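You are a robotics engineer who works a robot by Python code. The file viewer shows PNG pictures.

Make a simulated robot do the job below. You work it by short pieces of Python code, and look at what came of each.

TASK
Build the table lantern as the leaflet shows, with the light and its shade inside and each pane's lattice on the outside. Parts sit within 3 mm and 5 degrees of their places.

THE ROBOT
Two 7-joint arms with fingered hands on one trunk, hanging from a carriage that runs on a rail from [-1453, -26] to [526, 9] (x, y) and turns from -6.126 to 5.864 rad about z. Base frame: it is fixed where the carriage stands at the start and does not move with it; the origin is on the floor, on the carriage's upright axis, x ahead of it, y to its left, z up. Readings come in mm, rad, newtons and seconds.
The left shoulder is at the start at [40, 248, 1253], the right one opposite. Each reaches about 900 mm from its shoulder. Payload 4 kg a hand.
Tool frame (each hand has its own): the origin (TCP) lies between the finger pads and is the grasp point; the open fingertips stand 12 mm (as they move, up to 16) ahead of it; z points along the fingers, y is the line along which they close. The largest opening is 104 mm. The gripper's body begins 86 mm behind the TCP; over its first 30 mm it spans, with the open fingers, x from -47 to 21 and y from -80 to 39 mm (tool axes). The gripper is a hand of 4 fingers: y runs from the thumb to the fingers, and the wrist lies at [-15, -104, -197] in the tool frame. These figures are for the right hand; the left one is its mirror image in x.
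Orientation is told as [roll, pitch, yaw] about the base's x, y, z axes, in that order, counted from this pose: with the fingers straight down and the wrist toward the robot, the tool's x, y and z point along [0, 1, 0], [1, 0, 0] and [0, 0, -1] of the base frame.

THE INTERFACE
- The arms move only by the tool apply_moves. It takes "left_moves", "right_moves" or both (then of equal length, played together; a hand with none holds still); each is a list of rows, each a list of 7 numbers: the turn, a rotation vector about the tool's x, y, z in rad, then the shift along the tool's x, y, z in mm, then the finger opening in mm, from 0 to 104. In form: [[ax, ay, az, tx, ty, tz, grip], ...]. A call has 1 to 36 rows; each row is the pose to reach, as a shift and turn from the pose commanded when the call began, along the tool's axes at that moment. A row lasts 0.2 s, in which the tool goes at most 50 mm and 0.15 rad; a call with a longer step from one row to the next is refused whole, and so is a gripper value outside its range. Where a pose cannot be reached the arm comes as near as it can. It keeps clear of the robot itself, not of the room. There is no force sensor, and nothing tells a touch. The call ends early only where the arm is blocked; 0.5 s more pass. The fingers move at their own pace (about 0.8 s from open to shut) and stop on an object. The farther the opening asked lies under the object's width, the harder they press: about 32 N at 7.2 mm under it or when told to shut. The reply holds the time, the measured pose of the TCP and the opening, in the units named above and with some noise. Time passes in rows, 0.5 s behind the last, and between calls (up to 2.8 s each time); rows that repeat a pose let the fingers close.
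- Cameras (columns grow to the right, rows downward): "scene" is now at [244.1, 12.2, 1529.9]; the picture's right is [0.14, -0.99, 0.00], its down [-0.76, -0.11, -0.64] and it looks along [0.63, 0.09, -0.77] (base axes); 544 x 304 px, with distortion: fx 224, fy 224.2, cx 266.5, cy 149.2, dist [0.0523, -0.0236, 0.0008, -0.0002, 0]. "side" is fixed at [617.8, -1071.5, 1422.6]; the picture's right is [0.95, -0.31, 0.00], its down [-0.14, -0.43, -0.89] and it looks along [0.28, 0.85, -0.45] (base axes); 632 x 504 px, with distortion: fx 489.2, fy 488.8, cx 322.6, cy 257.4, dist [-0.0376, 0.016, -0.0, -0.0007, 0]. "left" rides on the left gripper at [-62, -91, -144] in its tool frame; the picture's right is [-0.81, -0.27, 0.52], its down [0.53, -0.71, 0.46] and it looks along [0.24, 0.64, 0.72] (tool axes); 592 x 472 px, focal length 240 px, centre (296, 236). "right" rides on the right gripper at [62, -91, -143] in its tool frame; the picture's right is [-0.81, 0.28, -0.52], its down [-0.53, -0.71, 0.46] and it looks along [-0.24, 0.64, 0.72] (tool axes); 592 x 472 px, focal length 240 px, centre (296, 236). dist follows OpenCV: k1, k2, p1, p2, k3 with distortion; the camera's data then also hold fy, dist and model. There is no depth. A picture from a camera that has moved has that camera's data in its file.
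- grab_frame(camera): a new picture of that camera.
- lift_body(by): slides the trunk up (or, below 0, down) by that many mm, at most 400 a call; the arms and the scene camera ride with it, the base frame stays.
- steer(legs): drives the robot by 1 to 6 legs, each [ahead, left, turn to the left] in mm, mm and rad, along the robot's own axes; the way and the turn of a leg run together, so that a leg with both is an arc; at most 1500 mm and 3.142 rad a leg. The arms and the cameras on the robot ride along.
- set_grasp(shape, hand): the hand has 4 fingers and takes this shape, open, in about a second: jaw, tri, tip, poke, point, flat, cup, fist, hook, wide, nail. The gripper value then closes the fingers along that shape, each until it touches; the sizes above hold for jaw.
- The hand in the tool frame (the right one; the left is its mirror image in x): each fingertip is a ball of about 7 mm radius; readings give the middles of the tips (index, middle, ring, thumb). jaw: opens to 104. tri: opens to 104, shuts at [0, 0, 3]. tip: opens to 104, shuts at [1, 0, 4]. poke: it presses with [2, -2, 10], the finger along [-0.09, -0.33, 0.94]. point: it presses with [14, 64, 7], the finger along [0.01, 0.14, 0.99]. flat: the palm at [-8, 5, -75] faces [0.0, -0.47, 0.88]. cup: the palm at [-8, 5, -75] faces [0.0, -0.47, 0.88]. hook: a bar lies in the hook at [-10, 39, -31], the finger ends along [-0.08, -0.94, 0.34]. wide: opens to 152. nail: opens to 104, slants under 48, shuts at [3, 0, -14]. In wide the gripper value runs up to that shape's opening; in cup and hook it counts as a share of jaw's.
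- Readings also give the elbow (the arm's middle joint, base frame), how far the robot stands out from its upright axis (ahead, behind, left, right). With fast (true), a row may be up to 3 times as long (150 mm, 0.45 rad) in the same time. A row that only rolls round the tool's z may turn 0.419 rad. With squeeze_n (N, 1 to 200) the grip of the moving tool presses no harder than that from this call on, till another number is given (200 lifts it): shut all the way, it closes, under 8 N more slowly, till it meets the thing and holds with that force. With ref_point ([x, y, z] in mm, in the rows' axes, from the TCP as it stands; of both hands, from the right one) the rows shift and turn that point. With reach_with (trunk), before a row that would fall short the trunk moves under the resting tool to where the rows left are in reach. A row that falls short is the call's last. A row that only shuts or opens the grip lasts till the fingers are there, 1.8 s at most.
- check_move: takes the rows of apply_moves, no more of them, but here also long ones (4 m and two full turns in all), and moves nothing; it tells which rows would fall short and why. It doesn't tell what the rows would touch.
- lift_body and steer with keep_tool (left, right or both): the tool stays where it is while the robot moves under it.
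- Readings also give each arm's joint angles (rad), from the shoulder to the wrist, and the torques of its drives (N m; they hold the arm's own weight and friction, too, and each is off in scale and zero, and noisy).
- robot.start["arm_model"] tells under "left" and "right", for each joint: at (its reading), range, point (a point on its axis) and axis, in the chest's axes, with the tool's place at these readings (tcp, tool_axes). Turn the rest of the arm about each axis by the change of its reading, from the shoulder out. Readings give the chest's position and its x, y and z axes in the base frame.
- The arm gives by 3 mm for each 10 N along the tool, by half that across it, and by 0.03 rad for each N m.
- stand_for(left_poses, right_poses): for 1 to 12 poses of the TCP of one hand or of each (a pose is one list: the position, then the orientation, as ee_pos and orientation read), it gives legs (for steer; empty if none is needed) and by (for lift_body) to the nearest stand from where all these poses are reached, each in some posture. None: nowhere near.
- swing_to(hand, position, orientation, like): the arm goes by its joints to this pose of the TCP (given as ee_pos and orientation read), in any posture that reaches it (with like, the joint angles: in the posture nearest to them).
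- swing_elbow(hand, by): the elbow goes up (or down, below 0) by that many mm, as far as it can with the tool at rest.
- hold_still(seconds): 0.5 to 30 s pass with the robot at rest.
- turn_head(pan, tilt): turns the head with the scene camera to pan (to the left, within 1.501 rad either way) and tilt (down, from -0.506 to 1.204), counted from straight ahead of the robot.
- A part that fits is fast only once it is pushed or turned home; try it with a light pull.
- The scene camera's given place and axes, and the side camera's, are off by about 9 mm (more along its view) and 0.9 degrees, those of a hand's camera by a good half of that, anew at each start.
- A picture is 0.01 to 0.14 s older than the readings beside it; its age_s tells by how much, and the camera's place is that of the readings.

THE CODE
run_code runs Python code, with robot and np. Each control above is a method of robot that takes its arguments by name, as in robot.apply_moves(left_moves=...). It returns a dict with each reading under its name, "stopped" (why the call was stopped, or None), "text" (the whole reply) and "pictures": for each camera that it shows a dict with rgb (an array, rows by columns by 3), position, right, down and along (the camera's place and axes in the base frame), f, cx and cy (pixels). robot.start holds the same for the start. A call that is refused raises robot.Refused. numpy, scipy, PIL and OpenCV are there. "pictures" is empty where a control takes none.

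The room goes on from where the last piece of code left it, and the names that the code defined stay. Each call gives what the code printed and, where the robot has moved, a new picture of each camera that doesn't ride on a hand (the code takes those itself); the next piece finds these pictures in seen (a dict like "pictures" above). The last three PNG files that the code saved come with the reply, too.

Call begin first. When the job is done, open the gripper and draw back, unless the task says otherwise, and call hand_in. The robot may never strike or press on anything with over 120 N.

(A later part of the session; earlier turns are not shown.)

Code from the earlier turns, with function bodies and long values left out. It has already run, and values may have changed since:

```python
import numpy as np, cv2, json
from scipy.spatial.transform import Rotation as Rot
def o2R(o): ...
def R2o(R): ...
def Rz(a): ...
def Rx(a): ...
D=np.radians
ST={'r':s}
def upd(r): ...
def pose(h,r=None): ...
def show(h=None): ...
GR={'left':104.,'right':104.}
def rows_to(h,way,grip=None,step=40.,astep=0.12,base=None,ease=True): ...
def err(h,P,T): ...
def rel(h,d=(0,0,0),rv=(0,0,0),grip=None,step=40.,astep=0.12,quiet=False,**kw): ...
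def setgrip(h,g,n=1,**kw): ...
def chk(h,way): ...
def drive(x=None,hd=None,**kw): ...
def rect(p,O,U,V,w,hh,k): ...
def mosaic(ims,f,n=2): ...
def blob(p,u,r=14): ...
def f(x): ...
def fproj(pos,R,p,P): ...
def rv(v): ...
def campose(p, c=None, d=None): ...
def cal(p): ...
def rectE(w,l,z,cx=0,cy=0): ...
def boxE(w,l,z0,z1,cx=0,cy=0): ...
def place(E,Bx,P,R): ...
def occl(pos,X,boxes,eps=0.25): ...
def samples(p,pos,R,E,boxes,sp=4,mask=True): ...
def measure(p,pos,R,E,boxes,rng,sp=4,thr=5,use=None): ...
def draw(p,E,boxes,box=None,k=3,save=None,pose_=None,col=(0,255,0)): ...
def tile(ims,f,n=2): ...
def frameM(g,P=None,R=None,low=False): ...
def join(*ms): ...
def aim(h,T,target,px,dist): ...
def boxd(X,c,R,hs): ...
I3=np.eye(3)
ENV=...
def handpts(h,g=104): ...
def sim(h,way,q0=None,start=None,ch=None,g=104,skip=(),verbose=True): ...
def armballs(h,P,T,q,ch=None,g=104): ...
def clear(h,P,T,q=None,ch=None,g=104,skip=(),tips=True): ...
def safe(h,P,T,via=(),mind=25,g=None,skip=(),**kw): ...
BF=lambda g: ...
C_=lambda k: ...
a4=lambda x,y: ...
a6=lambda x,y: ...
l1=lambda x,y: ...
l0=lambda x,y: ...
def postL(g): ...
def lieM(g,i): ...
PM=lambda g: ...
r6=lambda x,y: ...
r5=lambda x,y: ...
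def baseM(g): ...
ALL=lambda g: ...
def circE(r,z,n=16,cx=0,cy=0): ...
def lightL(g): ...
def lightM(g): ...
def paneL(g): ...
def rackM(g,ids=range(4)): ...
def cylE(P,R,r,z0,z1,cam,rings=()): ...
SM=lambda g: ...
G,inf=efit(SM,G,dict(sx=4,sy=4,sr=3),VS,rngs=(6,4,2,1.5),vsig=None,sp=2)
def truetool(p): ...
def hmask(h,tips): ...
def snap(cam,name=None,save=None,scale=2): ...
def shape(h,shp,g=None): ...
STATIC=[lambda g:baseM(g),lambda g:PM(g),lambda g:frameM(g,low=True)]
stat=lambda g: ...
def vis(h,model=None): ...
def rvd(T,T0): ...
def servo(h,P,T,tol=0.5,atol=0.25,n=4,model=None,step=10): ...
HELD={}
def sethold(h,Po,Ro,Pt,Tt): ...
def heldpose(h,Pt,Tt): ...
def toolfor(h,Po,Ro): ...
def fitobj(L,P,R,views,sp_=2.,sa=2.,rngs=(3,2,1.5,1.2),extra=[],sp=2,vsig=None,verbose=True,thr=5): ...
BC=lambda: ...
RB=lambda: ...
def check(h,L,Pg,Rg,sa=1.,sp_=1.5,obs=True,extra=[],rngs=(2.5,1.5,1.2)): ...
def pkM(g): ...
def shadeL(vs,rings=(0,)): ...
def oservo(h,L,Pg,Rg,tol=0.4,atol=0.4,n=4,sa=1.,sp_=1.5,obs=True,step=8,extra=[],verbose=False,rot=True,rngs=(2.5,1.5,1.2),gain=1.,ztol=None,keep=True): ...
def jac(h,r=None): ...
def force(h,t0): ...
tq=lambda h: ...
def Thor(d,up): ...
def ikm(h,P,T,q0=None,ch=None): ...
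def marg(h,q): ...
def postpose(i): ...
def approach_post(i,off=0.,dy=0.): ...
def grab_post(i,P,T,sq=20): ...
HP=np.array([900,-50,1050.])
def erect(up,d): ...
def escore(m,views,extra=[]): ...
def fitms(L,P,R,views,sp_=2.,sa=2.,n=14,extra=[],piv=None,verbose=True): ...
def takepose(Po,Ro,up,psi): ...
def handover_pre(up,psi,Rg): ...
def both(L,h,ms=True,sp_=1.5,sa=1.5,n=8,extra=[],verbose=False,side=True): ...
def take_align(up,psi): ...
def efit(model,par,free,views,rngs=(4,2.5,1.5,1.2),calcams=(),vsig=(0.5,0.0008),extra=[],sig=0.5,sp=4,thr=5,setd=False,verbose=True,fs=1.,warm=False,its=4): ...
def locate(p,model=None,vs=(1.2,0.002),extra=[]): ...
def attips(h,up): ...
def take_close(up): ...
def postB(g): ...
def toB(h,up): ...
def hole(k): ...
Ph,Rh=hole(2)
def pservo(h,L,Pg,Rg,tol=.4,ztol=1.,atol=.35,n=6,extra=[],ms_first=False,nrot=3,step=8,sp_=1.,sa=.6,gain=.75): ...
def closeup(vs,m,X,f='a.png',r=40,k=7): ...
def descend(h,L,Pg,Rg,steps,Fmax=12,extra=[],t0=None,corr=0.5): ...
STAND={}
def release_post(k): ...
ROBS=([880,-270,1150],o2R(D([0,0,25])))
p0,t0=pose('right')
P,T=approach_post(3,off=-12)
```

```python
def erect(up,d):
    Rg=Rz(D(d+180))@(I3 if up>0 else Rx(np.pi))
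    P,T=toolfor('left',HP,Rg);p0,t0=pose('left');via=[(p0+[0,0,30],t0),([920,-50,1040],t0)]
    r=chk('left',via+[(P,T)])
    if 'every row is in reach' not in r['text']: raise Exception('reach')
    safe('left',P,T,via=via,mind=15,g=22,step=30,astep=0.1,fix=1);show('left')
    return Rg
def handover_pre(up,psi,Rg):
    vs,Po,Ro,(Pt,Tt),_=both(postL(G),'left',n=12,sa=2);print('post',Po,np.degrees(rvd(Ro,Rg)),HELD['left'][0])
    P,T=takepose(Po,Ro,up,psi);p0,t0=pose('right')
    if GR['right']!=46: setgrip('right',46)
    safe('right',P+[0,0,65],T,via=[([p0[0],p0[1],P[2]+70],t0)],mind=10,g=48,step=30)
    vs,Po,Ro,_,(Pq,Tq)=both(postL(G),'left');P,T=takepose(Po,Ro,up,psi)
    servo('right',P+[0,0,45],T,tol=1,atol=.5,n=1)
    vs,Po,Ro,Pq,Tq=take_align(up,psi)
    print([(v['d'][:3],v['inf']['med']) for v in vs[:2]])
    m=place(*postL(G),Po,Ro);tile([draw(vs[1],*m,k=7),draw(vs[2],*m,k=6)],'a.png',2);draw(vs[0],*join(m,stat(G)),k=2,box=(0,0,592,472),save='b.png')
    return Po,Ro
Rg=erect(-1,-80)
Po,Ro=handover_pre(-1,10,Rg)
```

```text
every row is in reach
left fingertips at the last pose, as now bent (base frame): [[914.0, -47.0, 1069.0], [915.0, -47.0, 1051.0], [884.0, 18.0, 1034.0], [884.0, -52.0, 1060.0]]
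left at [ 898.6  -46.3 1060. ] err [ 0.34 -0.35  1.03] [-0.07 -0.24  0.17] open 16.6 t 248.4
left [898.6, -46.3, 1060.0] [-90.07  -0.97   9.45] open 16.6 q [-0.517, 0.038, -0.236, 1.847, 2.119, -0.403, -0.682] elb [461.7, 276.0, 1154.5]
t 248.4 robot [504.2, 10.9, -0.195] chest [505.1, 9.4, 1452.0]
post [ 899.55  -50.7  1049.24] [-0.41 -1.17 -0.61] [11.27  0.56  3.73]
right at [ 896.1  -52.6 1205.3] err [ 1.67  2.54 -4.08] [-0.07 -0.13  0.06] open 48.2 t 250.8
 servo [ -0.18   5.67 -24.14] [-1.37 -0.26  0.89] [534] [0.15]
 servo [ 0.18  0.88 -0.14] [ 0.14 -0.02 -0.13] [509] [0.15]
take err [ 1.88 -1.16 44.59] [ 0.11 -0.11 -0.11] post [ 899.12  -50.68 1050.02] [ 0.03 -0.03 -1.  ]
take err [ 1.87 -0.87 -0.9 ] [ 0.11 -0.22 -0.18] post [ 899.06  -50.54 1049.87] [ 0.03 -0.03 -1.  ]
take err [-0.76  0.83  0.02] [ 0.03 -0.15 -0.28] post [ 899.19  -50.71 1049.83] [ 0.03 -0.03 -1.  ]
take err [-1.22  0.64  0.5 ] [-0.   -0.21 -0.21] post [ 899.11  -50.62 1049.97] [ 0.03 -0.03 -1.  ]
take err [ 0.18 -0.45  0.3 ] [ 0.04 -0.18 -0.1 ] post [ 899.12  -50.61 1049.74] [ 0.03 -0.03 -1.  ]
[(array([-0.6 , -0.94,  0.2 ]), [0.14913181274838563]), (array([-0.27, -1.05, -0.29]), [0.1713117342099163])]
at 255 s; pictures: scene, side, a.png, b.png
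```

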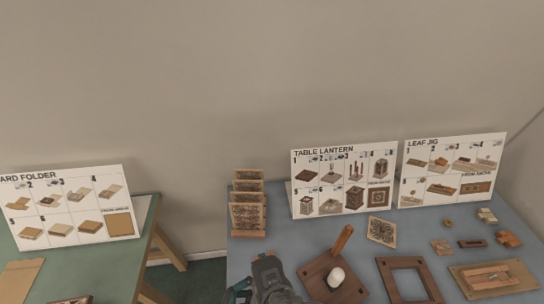

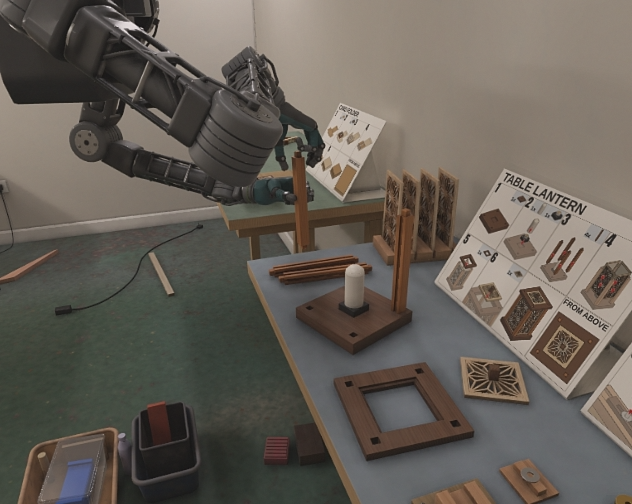

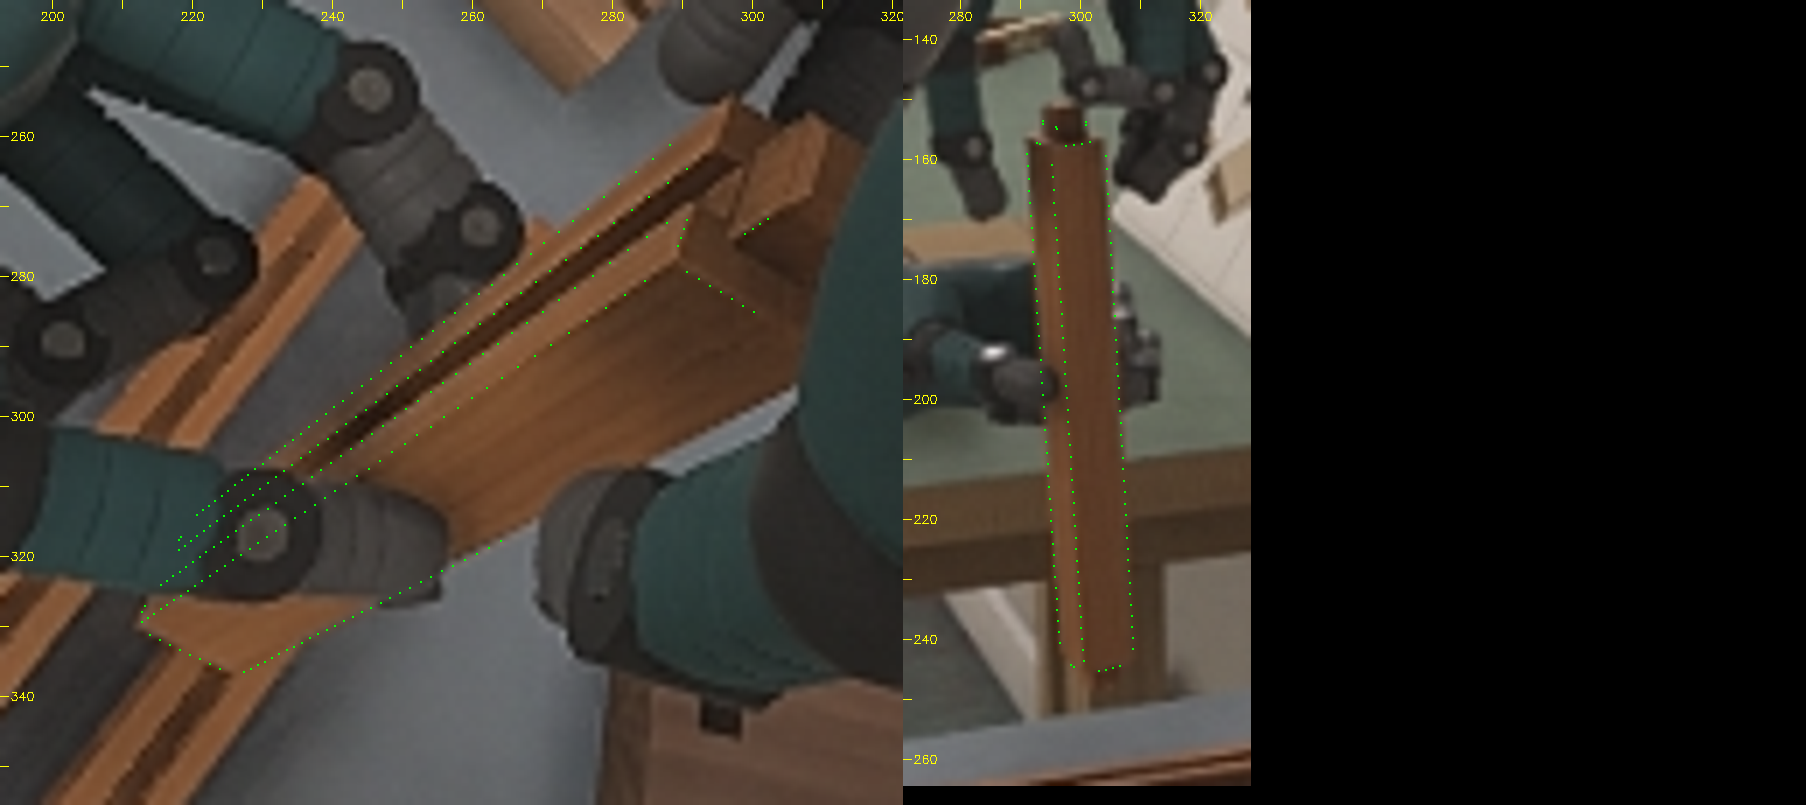

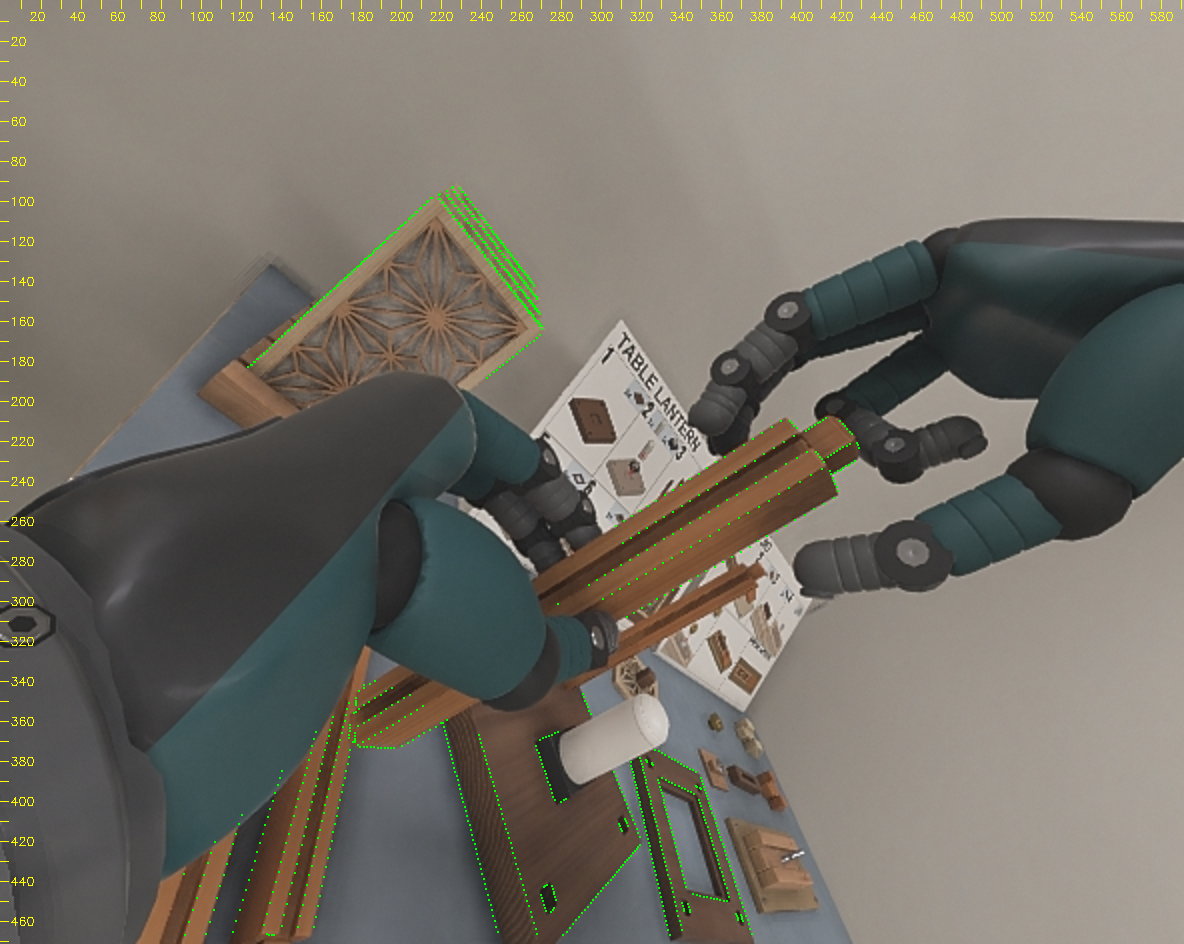

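```python
take_close(-1);toB('right',-1)
Ph,Rh=hole(3);P,T=toolfor('right',Ph+[0,0,40],Rh);print(P,np.degrees(R2o(T)))
p0,t0=pose('right')
safe('right',P,T,via=[([865,-180,1140],T),([862,-330,1140],T),(P+[0,0,20],T)],step=25,astep=.06,mind=15)
To=o2R(D([10,5,-45]));p0,t0=pose('left')
safe('left',[890,-110,1000],To,via=[([890,-10,1050],To)],step=30)
vs,Po,Ro=pservo('right',postB(G),Ph+[0,0,20],Rh,tol=1,ztol=2,n=3,ms_first=True,sa=1.2)
vs,Po,Ro=pservo('right',postB(G),Ph+[0,0,16],Rh,nrot=0)
closeup(vs,join(place(*postB(G),Po,Ro),baseM(G)),Ph,'c.png')
```

```text
right open 15.5 tips [[8.5, 12.8, 3.7], [-10.7, 13.9, 2.4], [-24.9, -6.6, -61.3], [-0.4, -17.2, 2.3]]
(array([-0.56, -0.73, 88.14]), array([[ 1.  , -0.  ,  0.01],
       [ 0.  ,  1.  ,  0.02],
       [-0.01, -0.02,  1.  ]])) at tips [-1.08 -2.48  3.7 ] [[8.2, 14.1, 3.7], [-10.7, 13.9, 2.4], [-24.6, -5.3, -65.4], [-0.4, -17.2, 2.3]]
left open 48.1 tips [[-9.1, 31.0, 3.9], [8.0, 31.8, 3.4], [24.6, -6.8, -56.2], [0.0, -31.8, 4.0]]
left at [ 887.8   22.3 1059.5] err [-0.66  0.07  0.48] [0. 0. 0.] open 48.0 t 260.3
scores [71.37 71.35 71.34 71.34 71.32 71.32 71.31 71.31 70.9  52.19] [24.67 24.33 22.37]
x=-0.03(0.11) y=0.03(0.13) z=0.02(0.23) a=-0.02(0.12) b=0.02(0.09) c=0.10(0.38)
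n [147 217  88] med [0.2  0.13 0.15]
(array([ 0.96, -2.68, 87.82]), array([[ 1.  ,  0.06,  0.02],
       [-0.06,  1.  ,  0.  ],
       [-0.02, -0.  ,  1.  ]])) at tips [-1.01 -2.93  3.7 ] [[8.4, 13.1, 4.3], [-7.4, 14.2, 4.0], [-25.4, -3.6, -66.2], [-0.8, -17.3, 1.9]]
[ 913.78 -356.92 1119.13] [-1.34  0.17 20.17]
right at [ 915.6 -358.4 1119.4] err [-1.82  1.48 -0.27] [-0.2 -0.2 -0. ] open 14.3 t 264.0
left at [ 892.9 -111.6  999.8] err [-2.9  1.6  0.2] [ 0.15  0.03 -0.03] open 48.0 t 269.0
 err [ -5.06   2.7  -20.08] [ 0.72  1.34 -0.2 ] inhand [  0.8    0.17 191.18]
 err [-0.92 -2.05 -1.68] [-0.02  0.02  0.2 ] inhand [  0.77   0.36 191.01]
 err [-1.21 -0.34  0.62] [0.23 0.86 8.57] inhand [  0.56   1.94 191.02]
 err [-0.73  1.42  0.26] [ 0.22  0.04 -0.63] inhand [ -1.28   1.92 190.17]
 err [-0.72  1.42 -3.79] [ 0.22  0.04 -0.61] inhand [ -1.28   1.9  190.11]
 err [0.85 0.36 0.53] [ 0.04 -0.05 -0.8 ] inhand [ -0.84   1.83 191.  ]
 err [1.51 0.68 0.82] [ 0.02 -0.12 -1.97] inhand [ -0.89   1.59 191.02]
 err [-0.66 -0.44  0.05] [-0.03 -0.11 -2.06] inhand [ -0.72   1.5  191.06]
 err [1.35 0.84 0.11] [-0.07 -1.25 -4.5 ] inhand [ -0.63  -1.15 191.27]
 err [ 1.48  0.98 -0.01] [-0.03 -1.28 -4.64] inhand [ -0.71  -1.15 191.49]
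 err [ 0.06 -0.23 -0.37] [-0.04 -1.23 -4.86] inhand [ -0.77  -1.09 191.54]
at 275 s; pictures: scene, side, a.png, b.png, c.png
```

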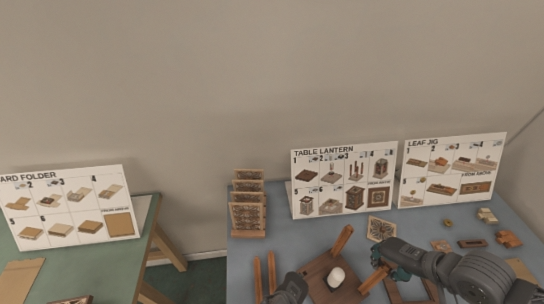

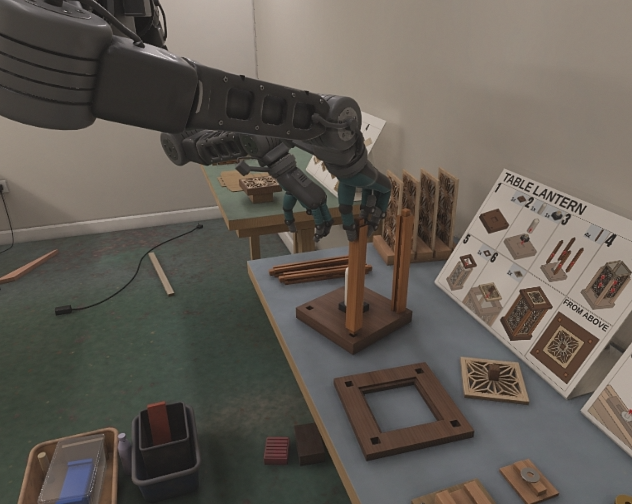

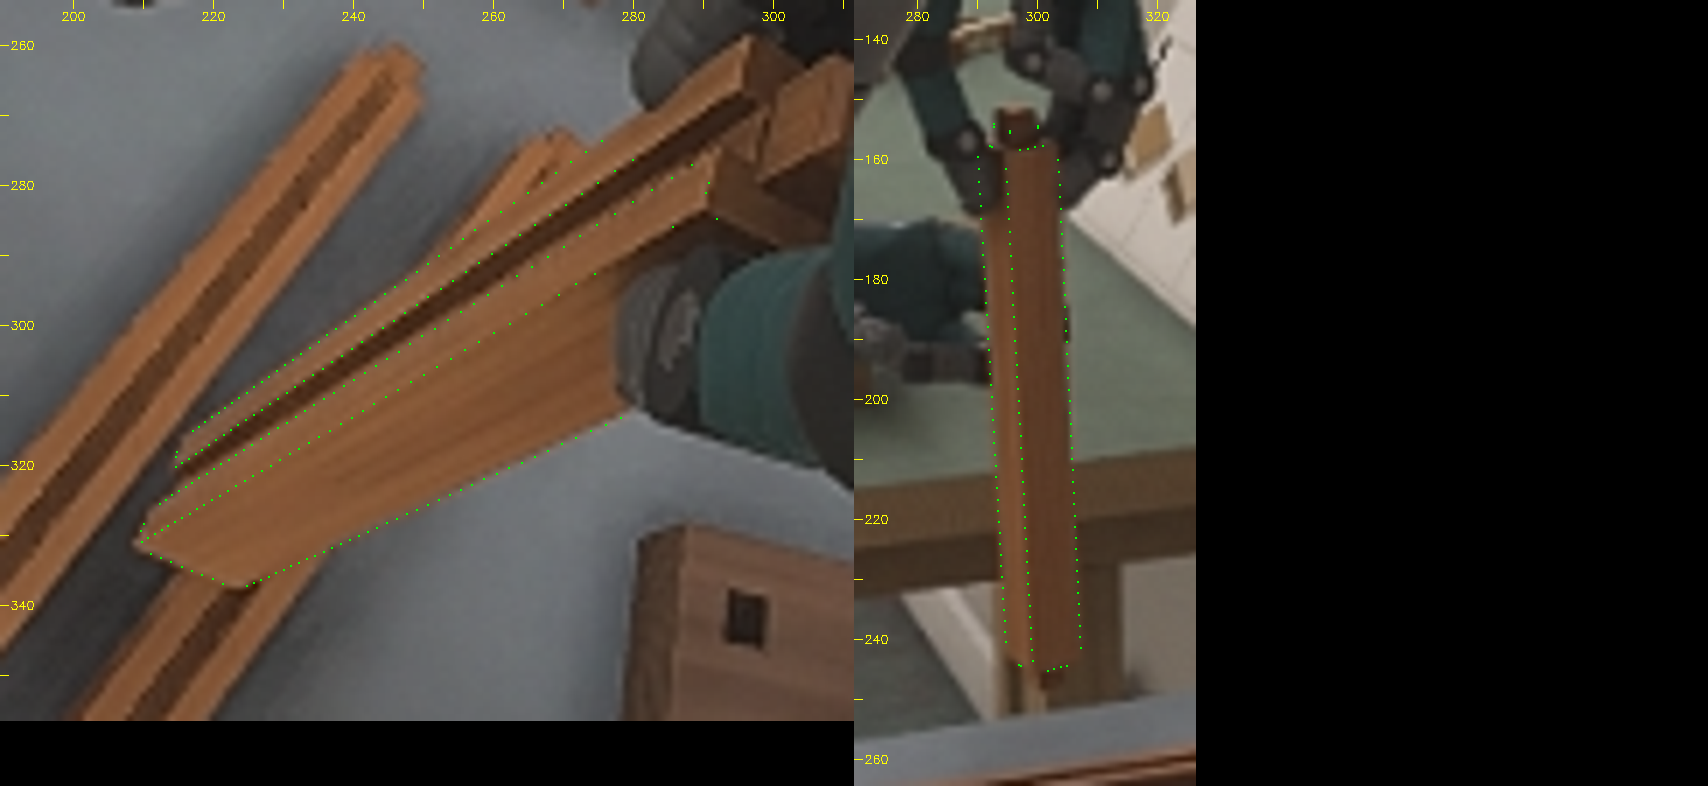

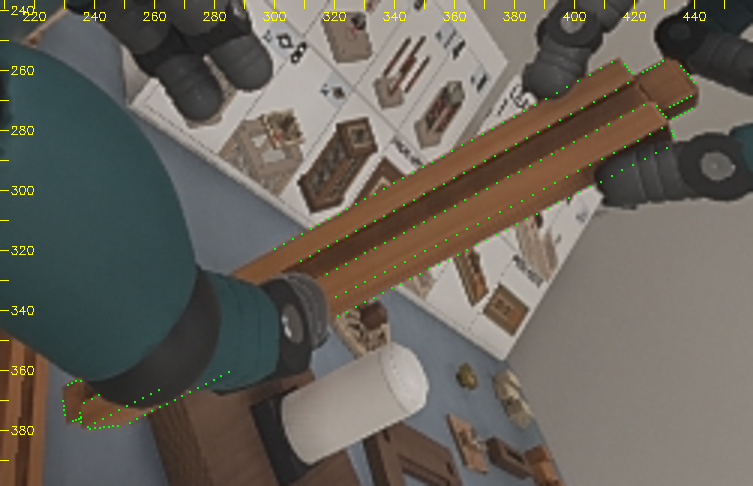

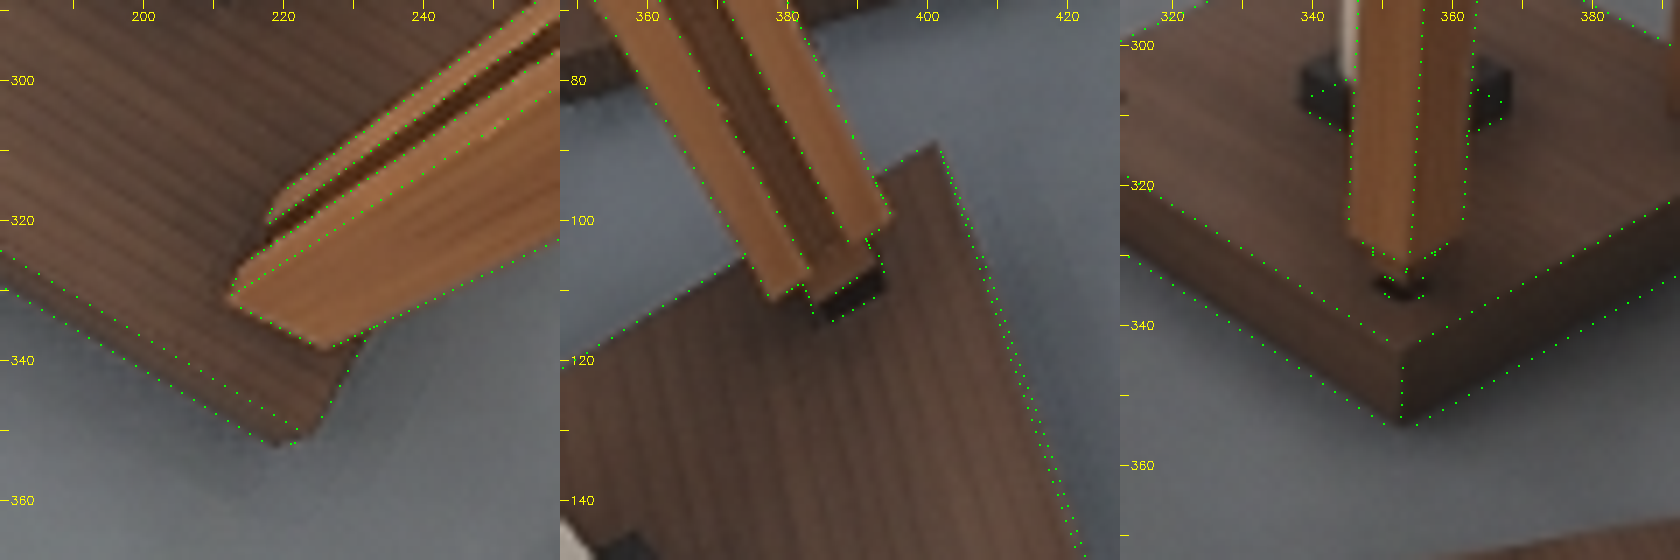

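```python
def watch(h,L,Pg,Rg,n=6,dt=0.5):
    for i in range(n):
        upd(robot.hold_still(seconds=dt));vs,Po,Ro,_,_=both(L,h,n=3,sp_=1,sa=1.5)
        print(ST['r']['time_s'],np.array(Pg)-Po,np.degrees(rvd(Rg,Ro)),ST['r'][h+'_opening'],ST['r'][h+'_fingertips'])
watch('right',postB(G),Ph+[0,0,16],Rh,6,1.0)
```

```text
276.0 [ 0.24 -0.46 -0.11] [-0.04 -1.27 -4.86] 13.9 [[8.9, 12.7, 3.9], [-8.9, 13.5, 3.4], [-25.4, -3.6, -66.2], [0.8, -17.9, 2.5]]
277.0 [3.88 7.83 0.33] [ 2.77 -2.46  8.01] 11.7 [[9.8, 8.4, 2.2], [-12.1, 14.1, 5.2], [-25.4, -3.6, -66.2], [0.9, -12.8, 0.8]]
278.0 [13.91  6.47 -0.98] [ 2.95 -6.81 20.84] 11.0 [[9.4, 7.3, 3.2], [-12.1, 14.1, 5.2], [-25.4, -3.6, -66.2], [-0.5, -12.9, 2.3]]
279.0 [17.95 -7.15 -1.57] [-2.12 -8.6   3.99] 10.5 [[9.5, 5.9, 2.9], [-7.9, 14.6, 4.7], [-25.4, -3.6, -66.2], [-2.1, -12.0, 1.9]]
280.0 [20.76 -7.51 -2.08] [-2.45 -9.56  1.04] 10.2 [[9.5, 5.9, 2.9], [-9.5, 15.0, 4.4], [-25.4, -3.6, -66.2], [-1.8, -12.4, 1.5]]
281.0 [15.01 -3.84 -1.32] [-0.55 -7.78 13.09] 10.2 [[7.4, 6.8, 2.8], [-10.0, 14.6, 4.5], [-25.4, -3.6, -66.2], [-0.1, -11.7, 0.9]]
at 281 s; pictures: scene, side
```

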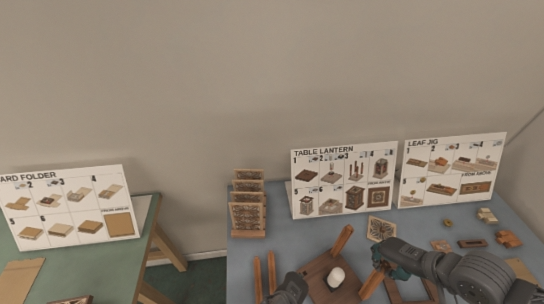

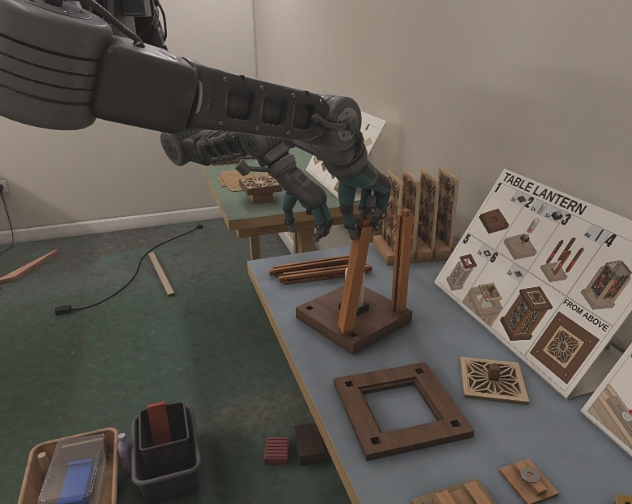

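```python
pr,Pq,Tq=vis('right');pl,_,_=vis('left');ps=snap('side');vs=[pr,pl,ps]
Po,Ro=fitms(postB(G),*heldpose('right',Pq,Tq),vs,piv=Pq,sp_=2,sa=(3,3,15),n=40);print(Po-Ph,np.degrees(rvd(Ro,Rh)));sethold('right',Po,Ro,Pq,Tq);print(HELD['right'],attips('right',1))
m=place(*postB(G),Po,Ro);tile([draw(pr,*m,k=6,box=(190,230,340,370)),draw(ps,*m,k=6,box=(320,190,400,350))],'a.png',2);draw(pl,*m,k=4,box=(260,0,460,180),save='b.png')
```

```text
scores [74.76 74.75 74.75 74.74 74.68 74.68 74.66 74.64 74.63 74.59 52.05 50.65 49.32 46.1  45.78 45.34 45.1  44.97 44.58 43.96 43.09 42.9  42.5  42.04 42.03 41.97 41.65 40.9
 40.47 40.02 37.46 37.36 37.18 34.1  33.21 30.22 29.38 27.63 26.23 21.72] [25.8  25.47 23.48]
x=0.00(0.16) y=0.01(0.18) z=-0.14(0.44) a=0.03(0.11) b=-0.02(0.10) c=0.04(0.42)
n [164 190 116] med [0.17 0.15 0.14]
[-15.     3.85  17.29] [  0.55   7.77 -13.13]
(array([  9.47, -12.44, 190.81]), array([[-0.31,  0.95, -0.08],
       [ 0.95,  0.32,  0.07],
       [ 0.09, -0.05, -0.99]])) [-4.79  1.34  3.7 ]
at 281 s; pictures: a.png, b.png
```

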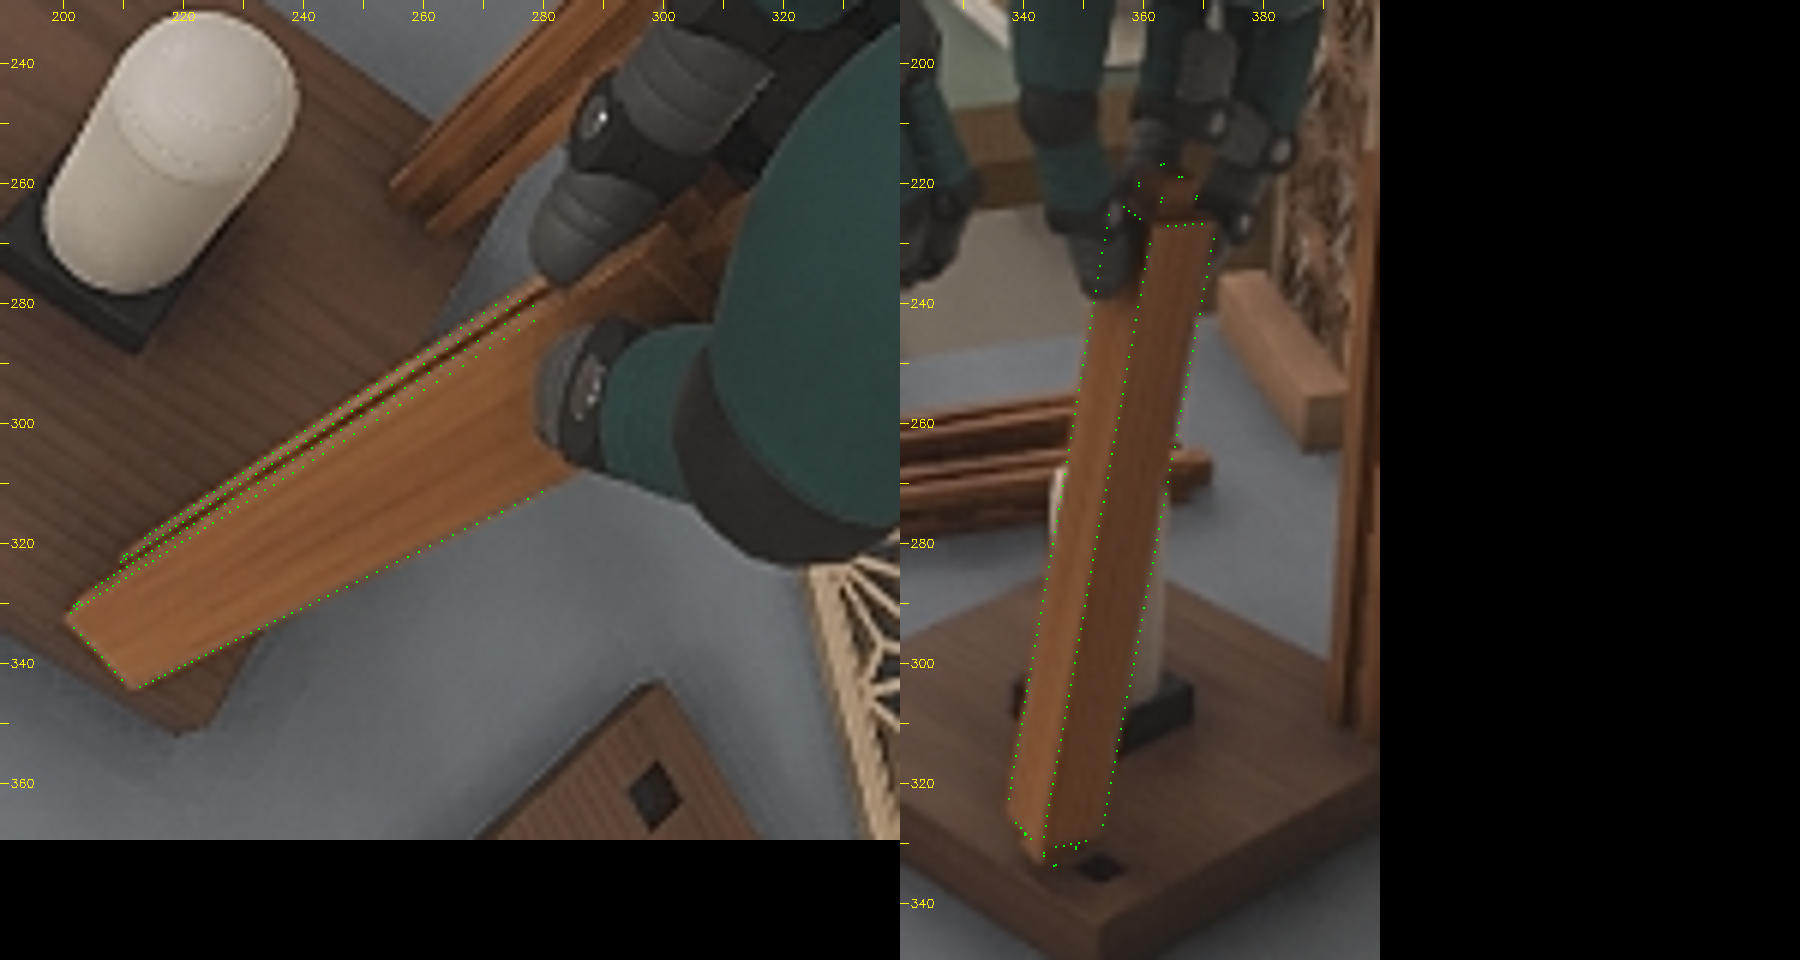

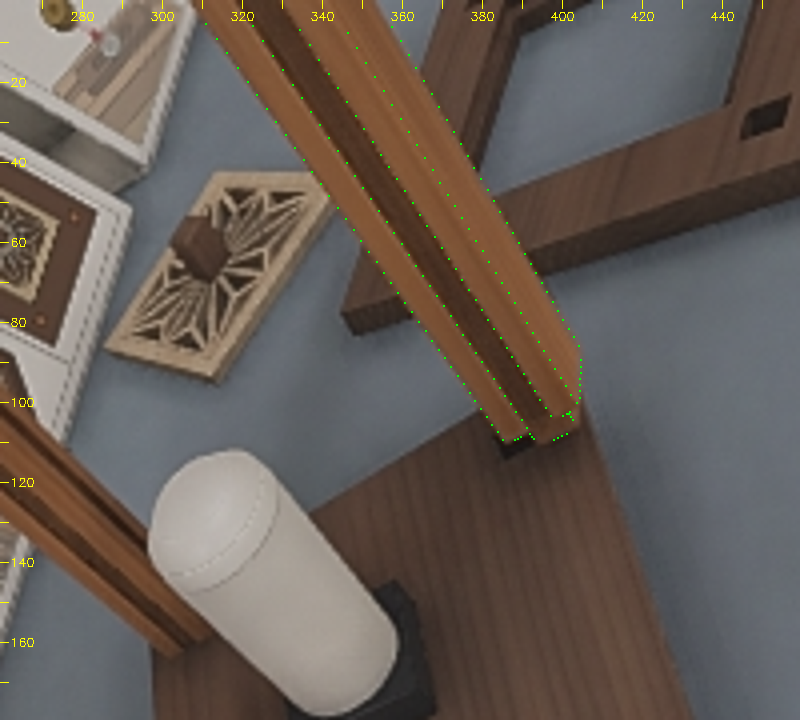

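```python
Pm=Po+Ro[:,2]*(1040-Po[2])/Ro[2,2];print(Pm)
TG=Thor(-74,-1);Ppre=Pm-TG[:,2]*60
way=[([875,-200,1055],TG),(Ppre,TG)]
sim('left',way,g=60);sim('left',way+[(Pm-TG[:,2]*3.7,TG)],g=60,skip=('other',));r=chk('left',way+[(Pm-TG[:,2]*3.7,TG)])
print(len(rows_to('left',way,step=45,astep=.14)))
```

```text
[ 914.46 -358.52 1040.  ]
sim left ikerr 0.0 (9.3, 'shade', 'hand2') q [ 0.28 -0.03 -1.28  1.19  1.57  0.79  0.37]
sim left ikerr 0.0 (3.3, 'shade', 'hand6') q [ 0.47 -0.21 -1.48  0.91  1.74  0.89  0.48]
left hand would fall short: row 7 (row 7: the arm would meet the robot's body; short by 31.0 mm and 0.0 rad; the last pose is in reach with the trunk moved by -100.0 mm; with reach_with the robot looks for a place from which the rows are in reach)
left fingertips at the last pose, as now bent (base frame): [[940.0, -348.0, 1050.0], [940.0, -348.0, 1033.0], [888.0, -302.0, 1016.0], [880.0, -365.0, 1041.0]]
18
at 281 s; pictures: scene, side
```

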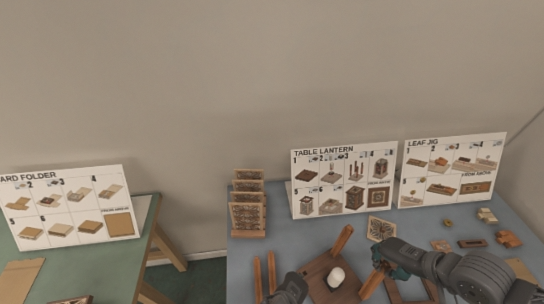

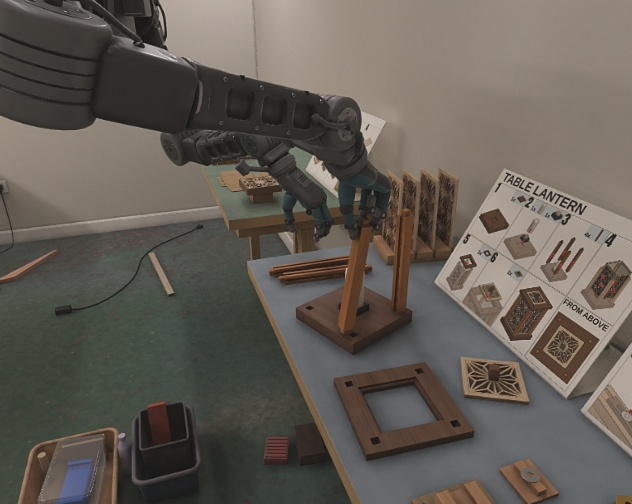

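```python
def resamp(h,way,counts,grip):
    P0,T0=pose(h);rows=[];Pa,Ta=P0,T0
    for (Pb,Tb),n in zip(way,counts):
        Pb=np.array(Pb,float);r_=Rot.from_matrix(Ta.T@Tb).as_rotvec()
        for i in range(1,n+1):
            P=Pa+(Pb-Pa)*i/n;T=Ta@rv(r_*i/n);rows.append([float(x) for x in list(Rot.from_matrix(T0.T@T).as_rotvec())+list(T0.T@(P-P0))+[grip]])
        Pa,Ta=Pb,Tb
    return rows
Rv=Rz(D(10));wr=[toolfor('right',b,Rv) for b in[(868,-335,940),(866,-180,948),(900,-50,947)]]
TG=Thor(-80,-1);p0,t0=pose('left');Tm=t0@rv(Rot.from_matrix(t0.T@TG).as_rotvec()*.4)
wl=[([890,0,1050],Tm),(HP-TG[:,2]*62,TG),(HP-TG[:,2]*62,TG)]
rr=resamp('right',wr,[4,6,6],GR['right']);rl=resamp('left',wl,[5,7,4],64.)
for rows in(rr,rl):
    a=np.array([[0]*7]+rows);print(np.linalg.norm(np.diff(a[:,3:6],axis=0),axis=1).max(),np.linalg.norm(np.diff(a[:,:3],axis=0),axis=1).max())
r=robot.check_move(left_moves=rl,right_moves=rr);print(r['text'])
sim('left',wl,g=64,skip=('other',));sim('right',wr,g=20,skip=('other',))
if 'every row is in reach' in r['text'] and 'short' not in r['text']:
    r=upd(robot.apply_moves(left_moves=rl,right_moves=rr));GR['left']=64.;show();print(r['right_fingertips'])
    pr,Pq,Tq=vis('right');pl,Pl,Tl=vis('left');ps=snap('side');vs=[pr,pl,ps]
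    Po,Ro=fitms(postB(G),*heldpose('right',Pq,Tq),vs,piv=Pq,sp_=2,sa=(3,3,12),n=50);print(Po,np.degrees(rvd(Ro,Rv)));sethold('right',Po,Ro,Pq,Tq);print(HELD['right'],attips('right',1))
    m=place(*postB(G),Po,Ro);tile([draw(pr,*m,k=6,box=(190,230,340,370)),draw(ps,*m,k=5)],'a.png',2);draw(pl,*m,k=3,save='b.png')
```

```text
25.86986664055312 0.03434300624009209
24.406335243129025 0.1682742056636753
every row is in reach
left fingertips at the last pose, as now bent (base frame): [[918.0, 14.0, 1061.0], [918.0, 14.0, 1044.0], [870.0, 66.0, 1027.0], [855.0, 5.0, 1052.0]]
right fingertips at the last pose, as now bent (base frame): [[899.0, -35.0, 1134.0], [914.0, -47.0, 1135.0], [898.0, -67.0, 1204.0], [886.0, -51.0, 1134.0]]
sim left ikerr 0.0 (131.8, 'shade', 'hand0') q [-0.29  0.71 -0.73  1.87  0.92  0.47  1.02]
sim right ikerr 0.0 (91.7, 'post2', 'hand4') q [ 0.94  0.59 -1.4   2.24  0.45 -1.31  0.88]
Traceback (most recent call last):
  File "code63", line 19, in <module>
    r=upd(robot.apply_moves(left_moves=rl,right_moves=rr));GR['left']=64.;show();print(r['right_fingertips'])
          ~~~~~~~~~~~~~~~~~^^^^^^^^^^^^^^^^^^^^^^^^^^^^^^
Refused: row 1 steps farther than a row can; nothing moved
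at 281 s; pictures: scene, side
```

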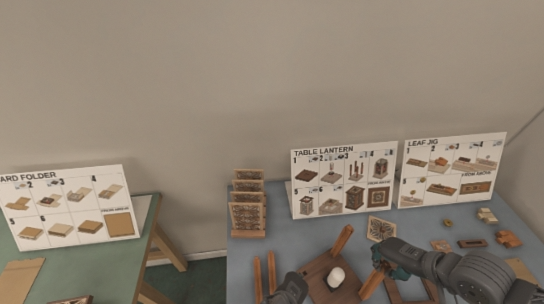

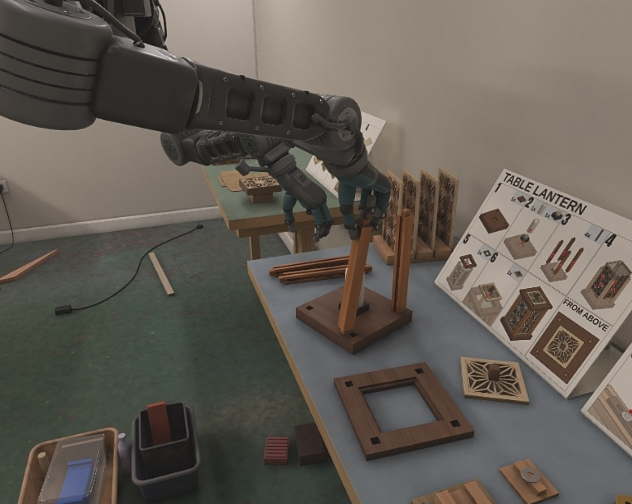

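```python
rr=resamp('right',wr,[4,6,6],GR['right']);rl=resamp('left',wl[:2],[6,10],64.)
r=upd(robot.apply_moves(left_moves=rl,right_moves=rr));GR['left']=64.;show();print(r['right_fingertips'])
pr,Pq,Tq=vis('right');pl,Pl,Tl=vis('left');ps=snap('side');vs=[pr,pl,ps]
Po,Ro=fitms(postB(G),*heldpose('right',Pq,Tq),vs,piv=Pq,sp_=2,sa=(3,3,12),n=50);print(Po,np.degrees(rvd(Ro,Rv)));sethold('right',Po,Ro,Pq,Tq);print(HELD['right'],attips('right',1))
m=place(*postB(G),Po,Ro);tile([draw(pr,*m,k=6,box=(190,230,340,370)),draw(ps,*m,k=5)],'a.png',2);draw(pl,*m,k=3,save='b.png')
```

```text
left [888.3, 11.3, 1051.5] [-90.13  -0.11   9.57] open 62.4 q [-0.274, 0.737, -0.752, 1.88, 0.944, 0.489, 1.002] elb [583.3, 450.6, 1198.8]
right [894.5, -41.9, 1135.1] [-4.41 -4.18 28.59] open 10.6 q [0.932, 0.579, -1.403, 2.239, 0.431, -1.319, 0.881] elb [696.3, -436.7, 1286.9]
t 284.7 robot [504.2, 10.9, -0.195] chest [504.6, 10.5, 1451.5]
[[8.8, 5.6, 3.2], [-9.0, 13.8, 3.5], [-25.4, -3.6, -66.2], [-1.0, -12.8, 2.2]]
scores [71.52 71.49 71.46 71.39 71.34 71.32 71.16 70.04 69.91 69.09 66.38 64.69 64.44 64.07 63.82 63.28 58.22 56.5  52.97 52.77 52.05 50.28 50.27 49.9  48.79 48.31 46.87 46.78
 46.68 46.63 45.48 45.1  44.93 44.53 44.   43.76 43.47 42.57 41.94 41.56 40.35 40.14 38.83 38.7  38.69 38.4  37.05 35.23 33.35 30.64] [25.09 23.09 23.34]
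x=-0.19(0.24) y=0.09(0.19) z=0.13(0.24) a=0.04(0.10) b=0.07(0.10) c=0.08(0.40)
n [161 207  89] med [0.13 0.13 0.15]
[900.68 -41.45 944.02] [ 1.61 -0.64  2.24]
(array([ 13.03,  -8.54, 190.01]), array([[-0.28,  0.96, -0.1 ],
       [ 0.96,  0.28,  0.05],
       [ 0.08, -0.08, -0.99]])) [-5.    1.06  3.7 ]
at 285 s; pictures: scene, side, a.png, b.png
```

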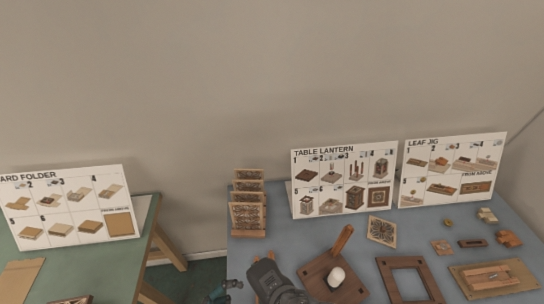

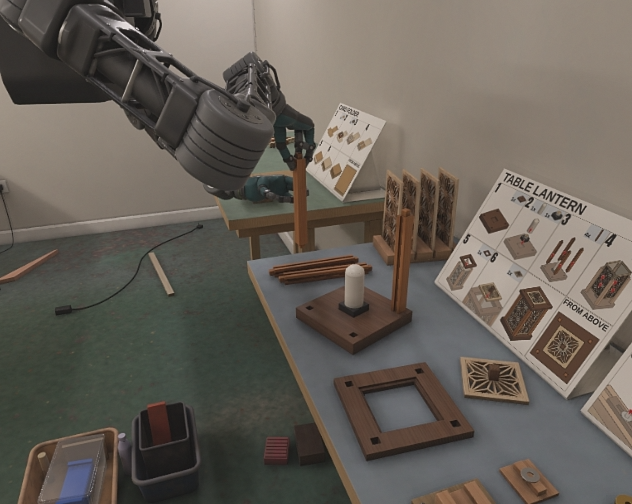

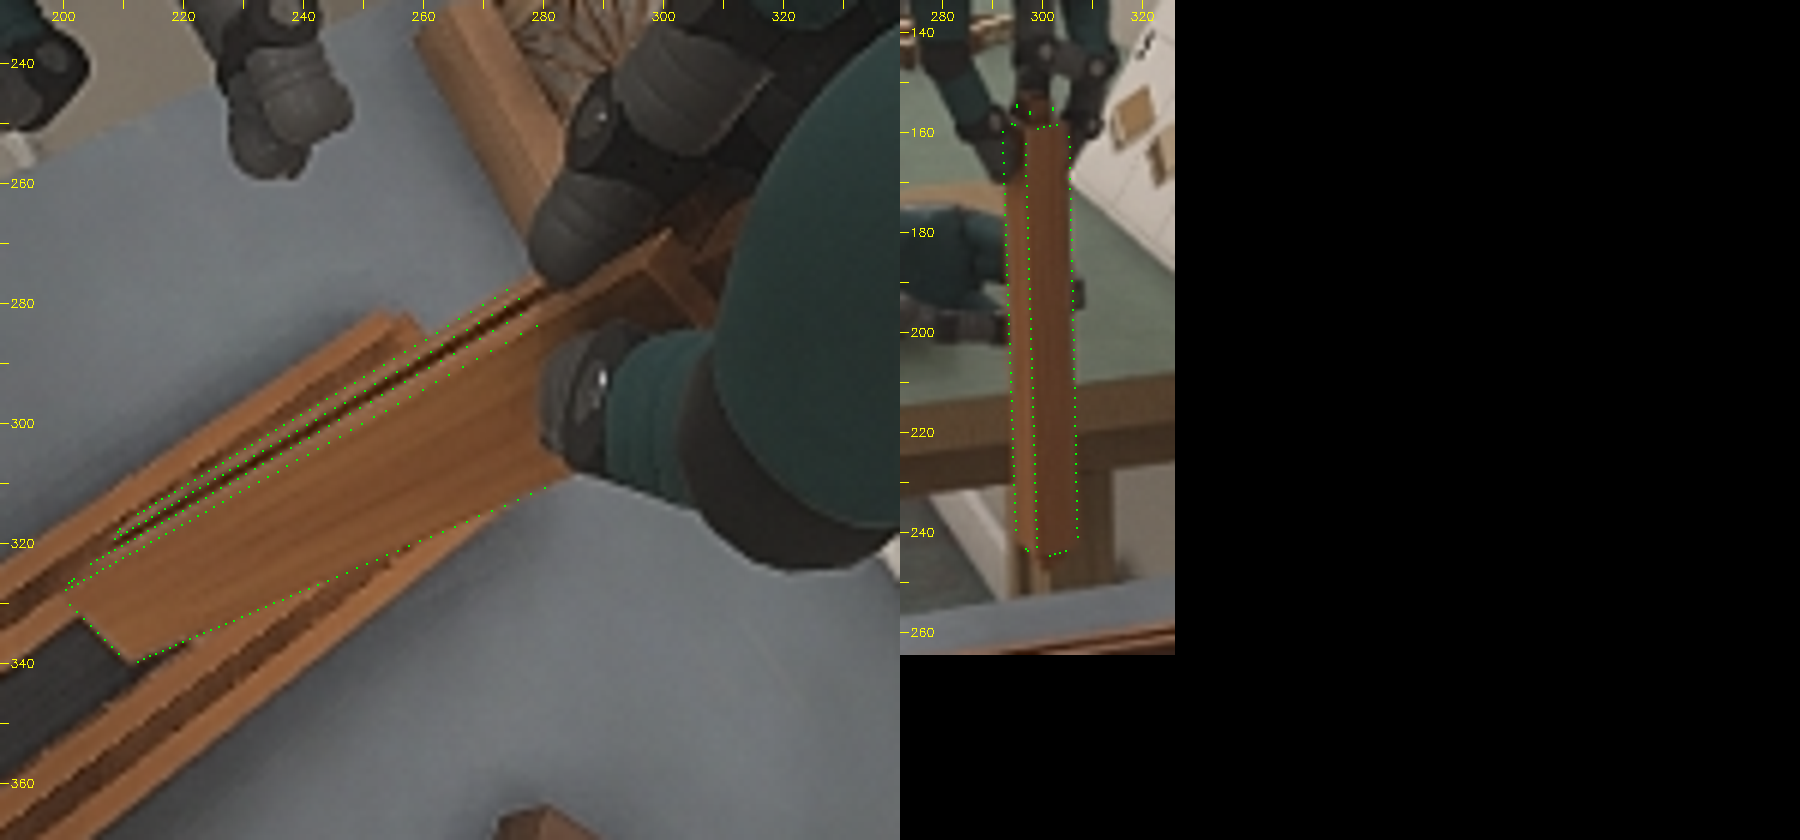

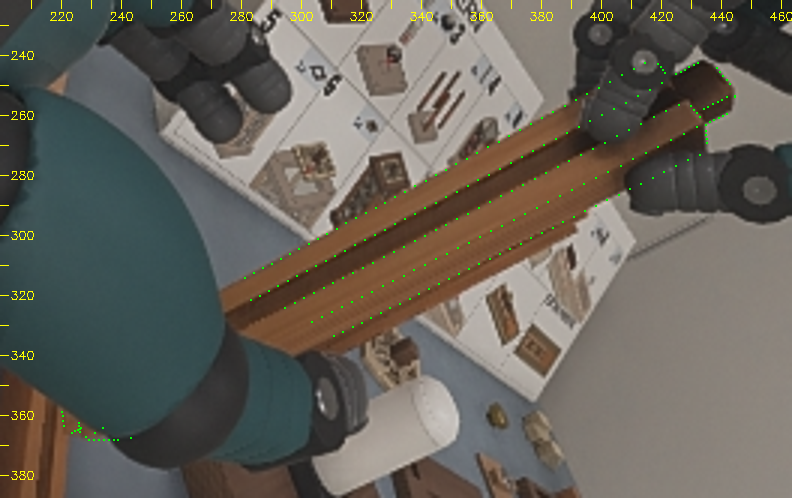

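```python
def lgoal(Po,Ro):
    x=-Ro[:,2];y=Ro[:,0];T=np.array([x,y,np.cross(x,y)]).T;return Po+Ro[:,2]*103.2-T[:,2]*3.7,T
P,T=lgoal(Po,Ro);print(P,np.degrees(rvd(T,Tl)))
rel('left',P-Pl,rvd(T,Tl),step=20,grip=50)
for i in range(3):
    pr,Pq,Tq=vis('right');pl,Pl,Tl=vis('left');ps=snap('side');vs=[pr,pl,ps]
    Po,Ro=fitms(postB(G),*heldpose('right',Pq,Tq),vs,piv=Pq,sp_=1.5,sa=(2,2,8),n=30,verbose=False);sethold('right',Po,Ro,Pq,Tq)
    P,T=lgoal(Po,Ro);e=Tl.T@(P-Pl);print(e,np.degrees(rvd(T,Tl)))
    if np.abs(e[1:]).max()<1.5: break
    rel('left',P-Pl,step=10,quiet=True)
setgrip('left',0,squeeze_n=15)
setgrip('right',46)
pr,Pq,Tq=vis('right');pl,Pl,Tl=vis('left');ps=snap('side');vs=[pl,pr,ps]
Po,Ro=fitms(postB(G),Po,Ro,vs,piv=Pl,sp_=1.5,sa=2,n=30);sethold('left',Po,Ro,Pl,Tl);print(HELD['left'])
m=place(*postB(G),Po,Ro);tile([draw(pr,*m,k=6,box=(190,230,340,370)),draw(ps,*m,k=5)],'a.png',2);draw(pl,*m,k=3,save='b.png')
```

```text
[ 898.8   -40.75 1047.27] [ 1.73 -0.47  2.61]
left at [ 899.5  -39.8 1046.6] err [ 0.45 -1.47  1.23] [-0.32  0.12 -0.1 ] open 48.8 t 285.7
[ 0.12 -0.53  1.42] [-0.17  0.06  0.44]
left open 18.8 tips [[-9.0, 14.8, 3.6], [9.2, 14.3, 4.2], [25.4, -7.2, -55.6], [0.7, -17.6, 3.5]]
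right open 46.8 tips [[9.0, 30.0, 3.6], [-9.3, 31.0, 4.0], [-24.8, -6.9, -56.2], [0.3, -30.2, 3.2]]
scores [68.56 68.55 68.55 68.55 68.54 68.54 68.54 68.54 68.54 68.54 68.54 68.53 68.53 68.53 68.52 68.51 68.48 68.47 68.45 68.44 68.41 68.41 68.39 62.45 52.85 49.94 49.84 47.58
 44.89 42.57] [26.17 20.23 22.16]
x=-0.04(0.19) y=0.04(0.18) z=-0.05(0.17) a=0.01(0.08) b=0.02(0.08) c=-0.01(0.33)
n [214 164  91] med [0.07 0.2  0.17]
(array([103.33,  -2.49,   2.  ]), array([[ 0.01, -0.02, -1.  ],
       [ 1.  , -0.04,  0.01],
       [-0.04, -1.  ,  0.02]]))
at 289 s; pictures: scene, side, a.png, b.png
```

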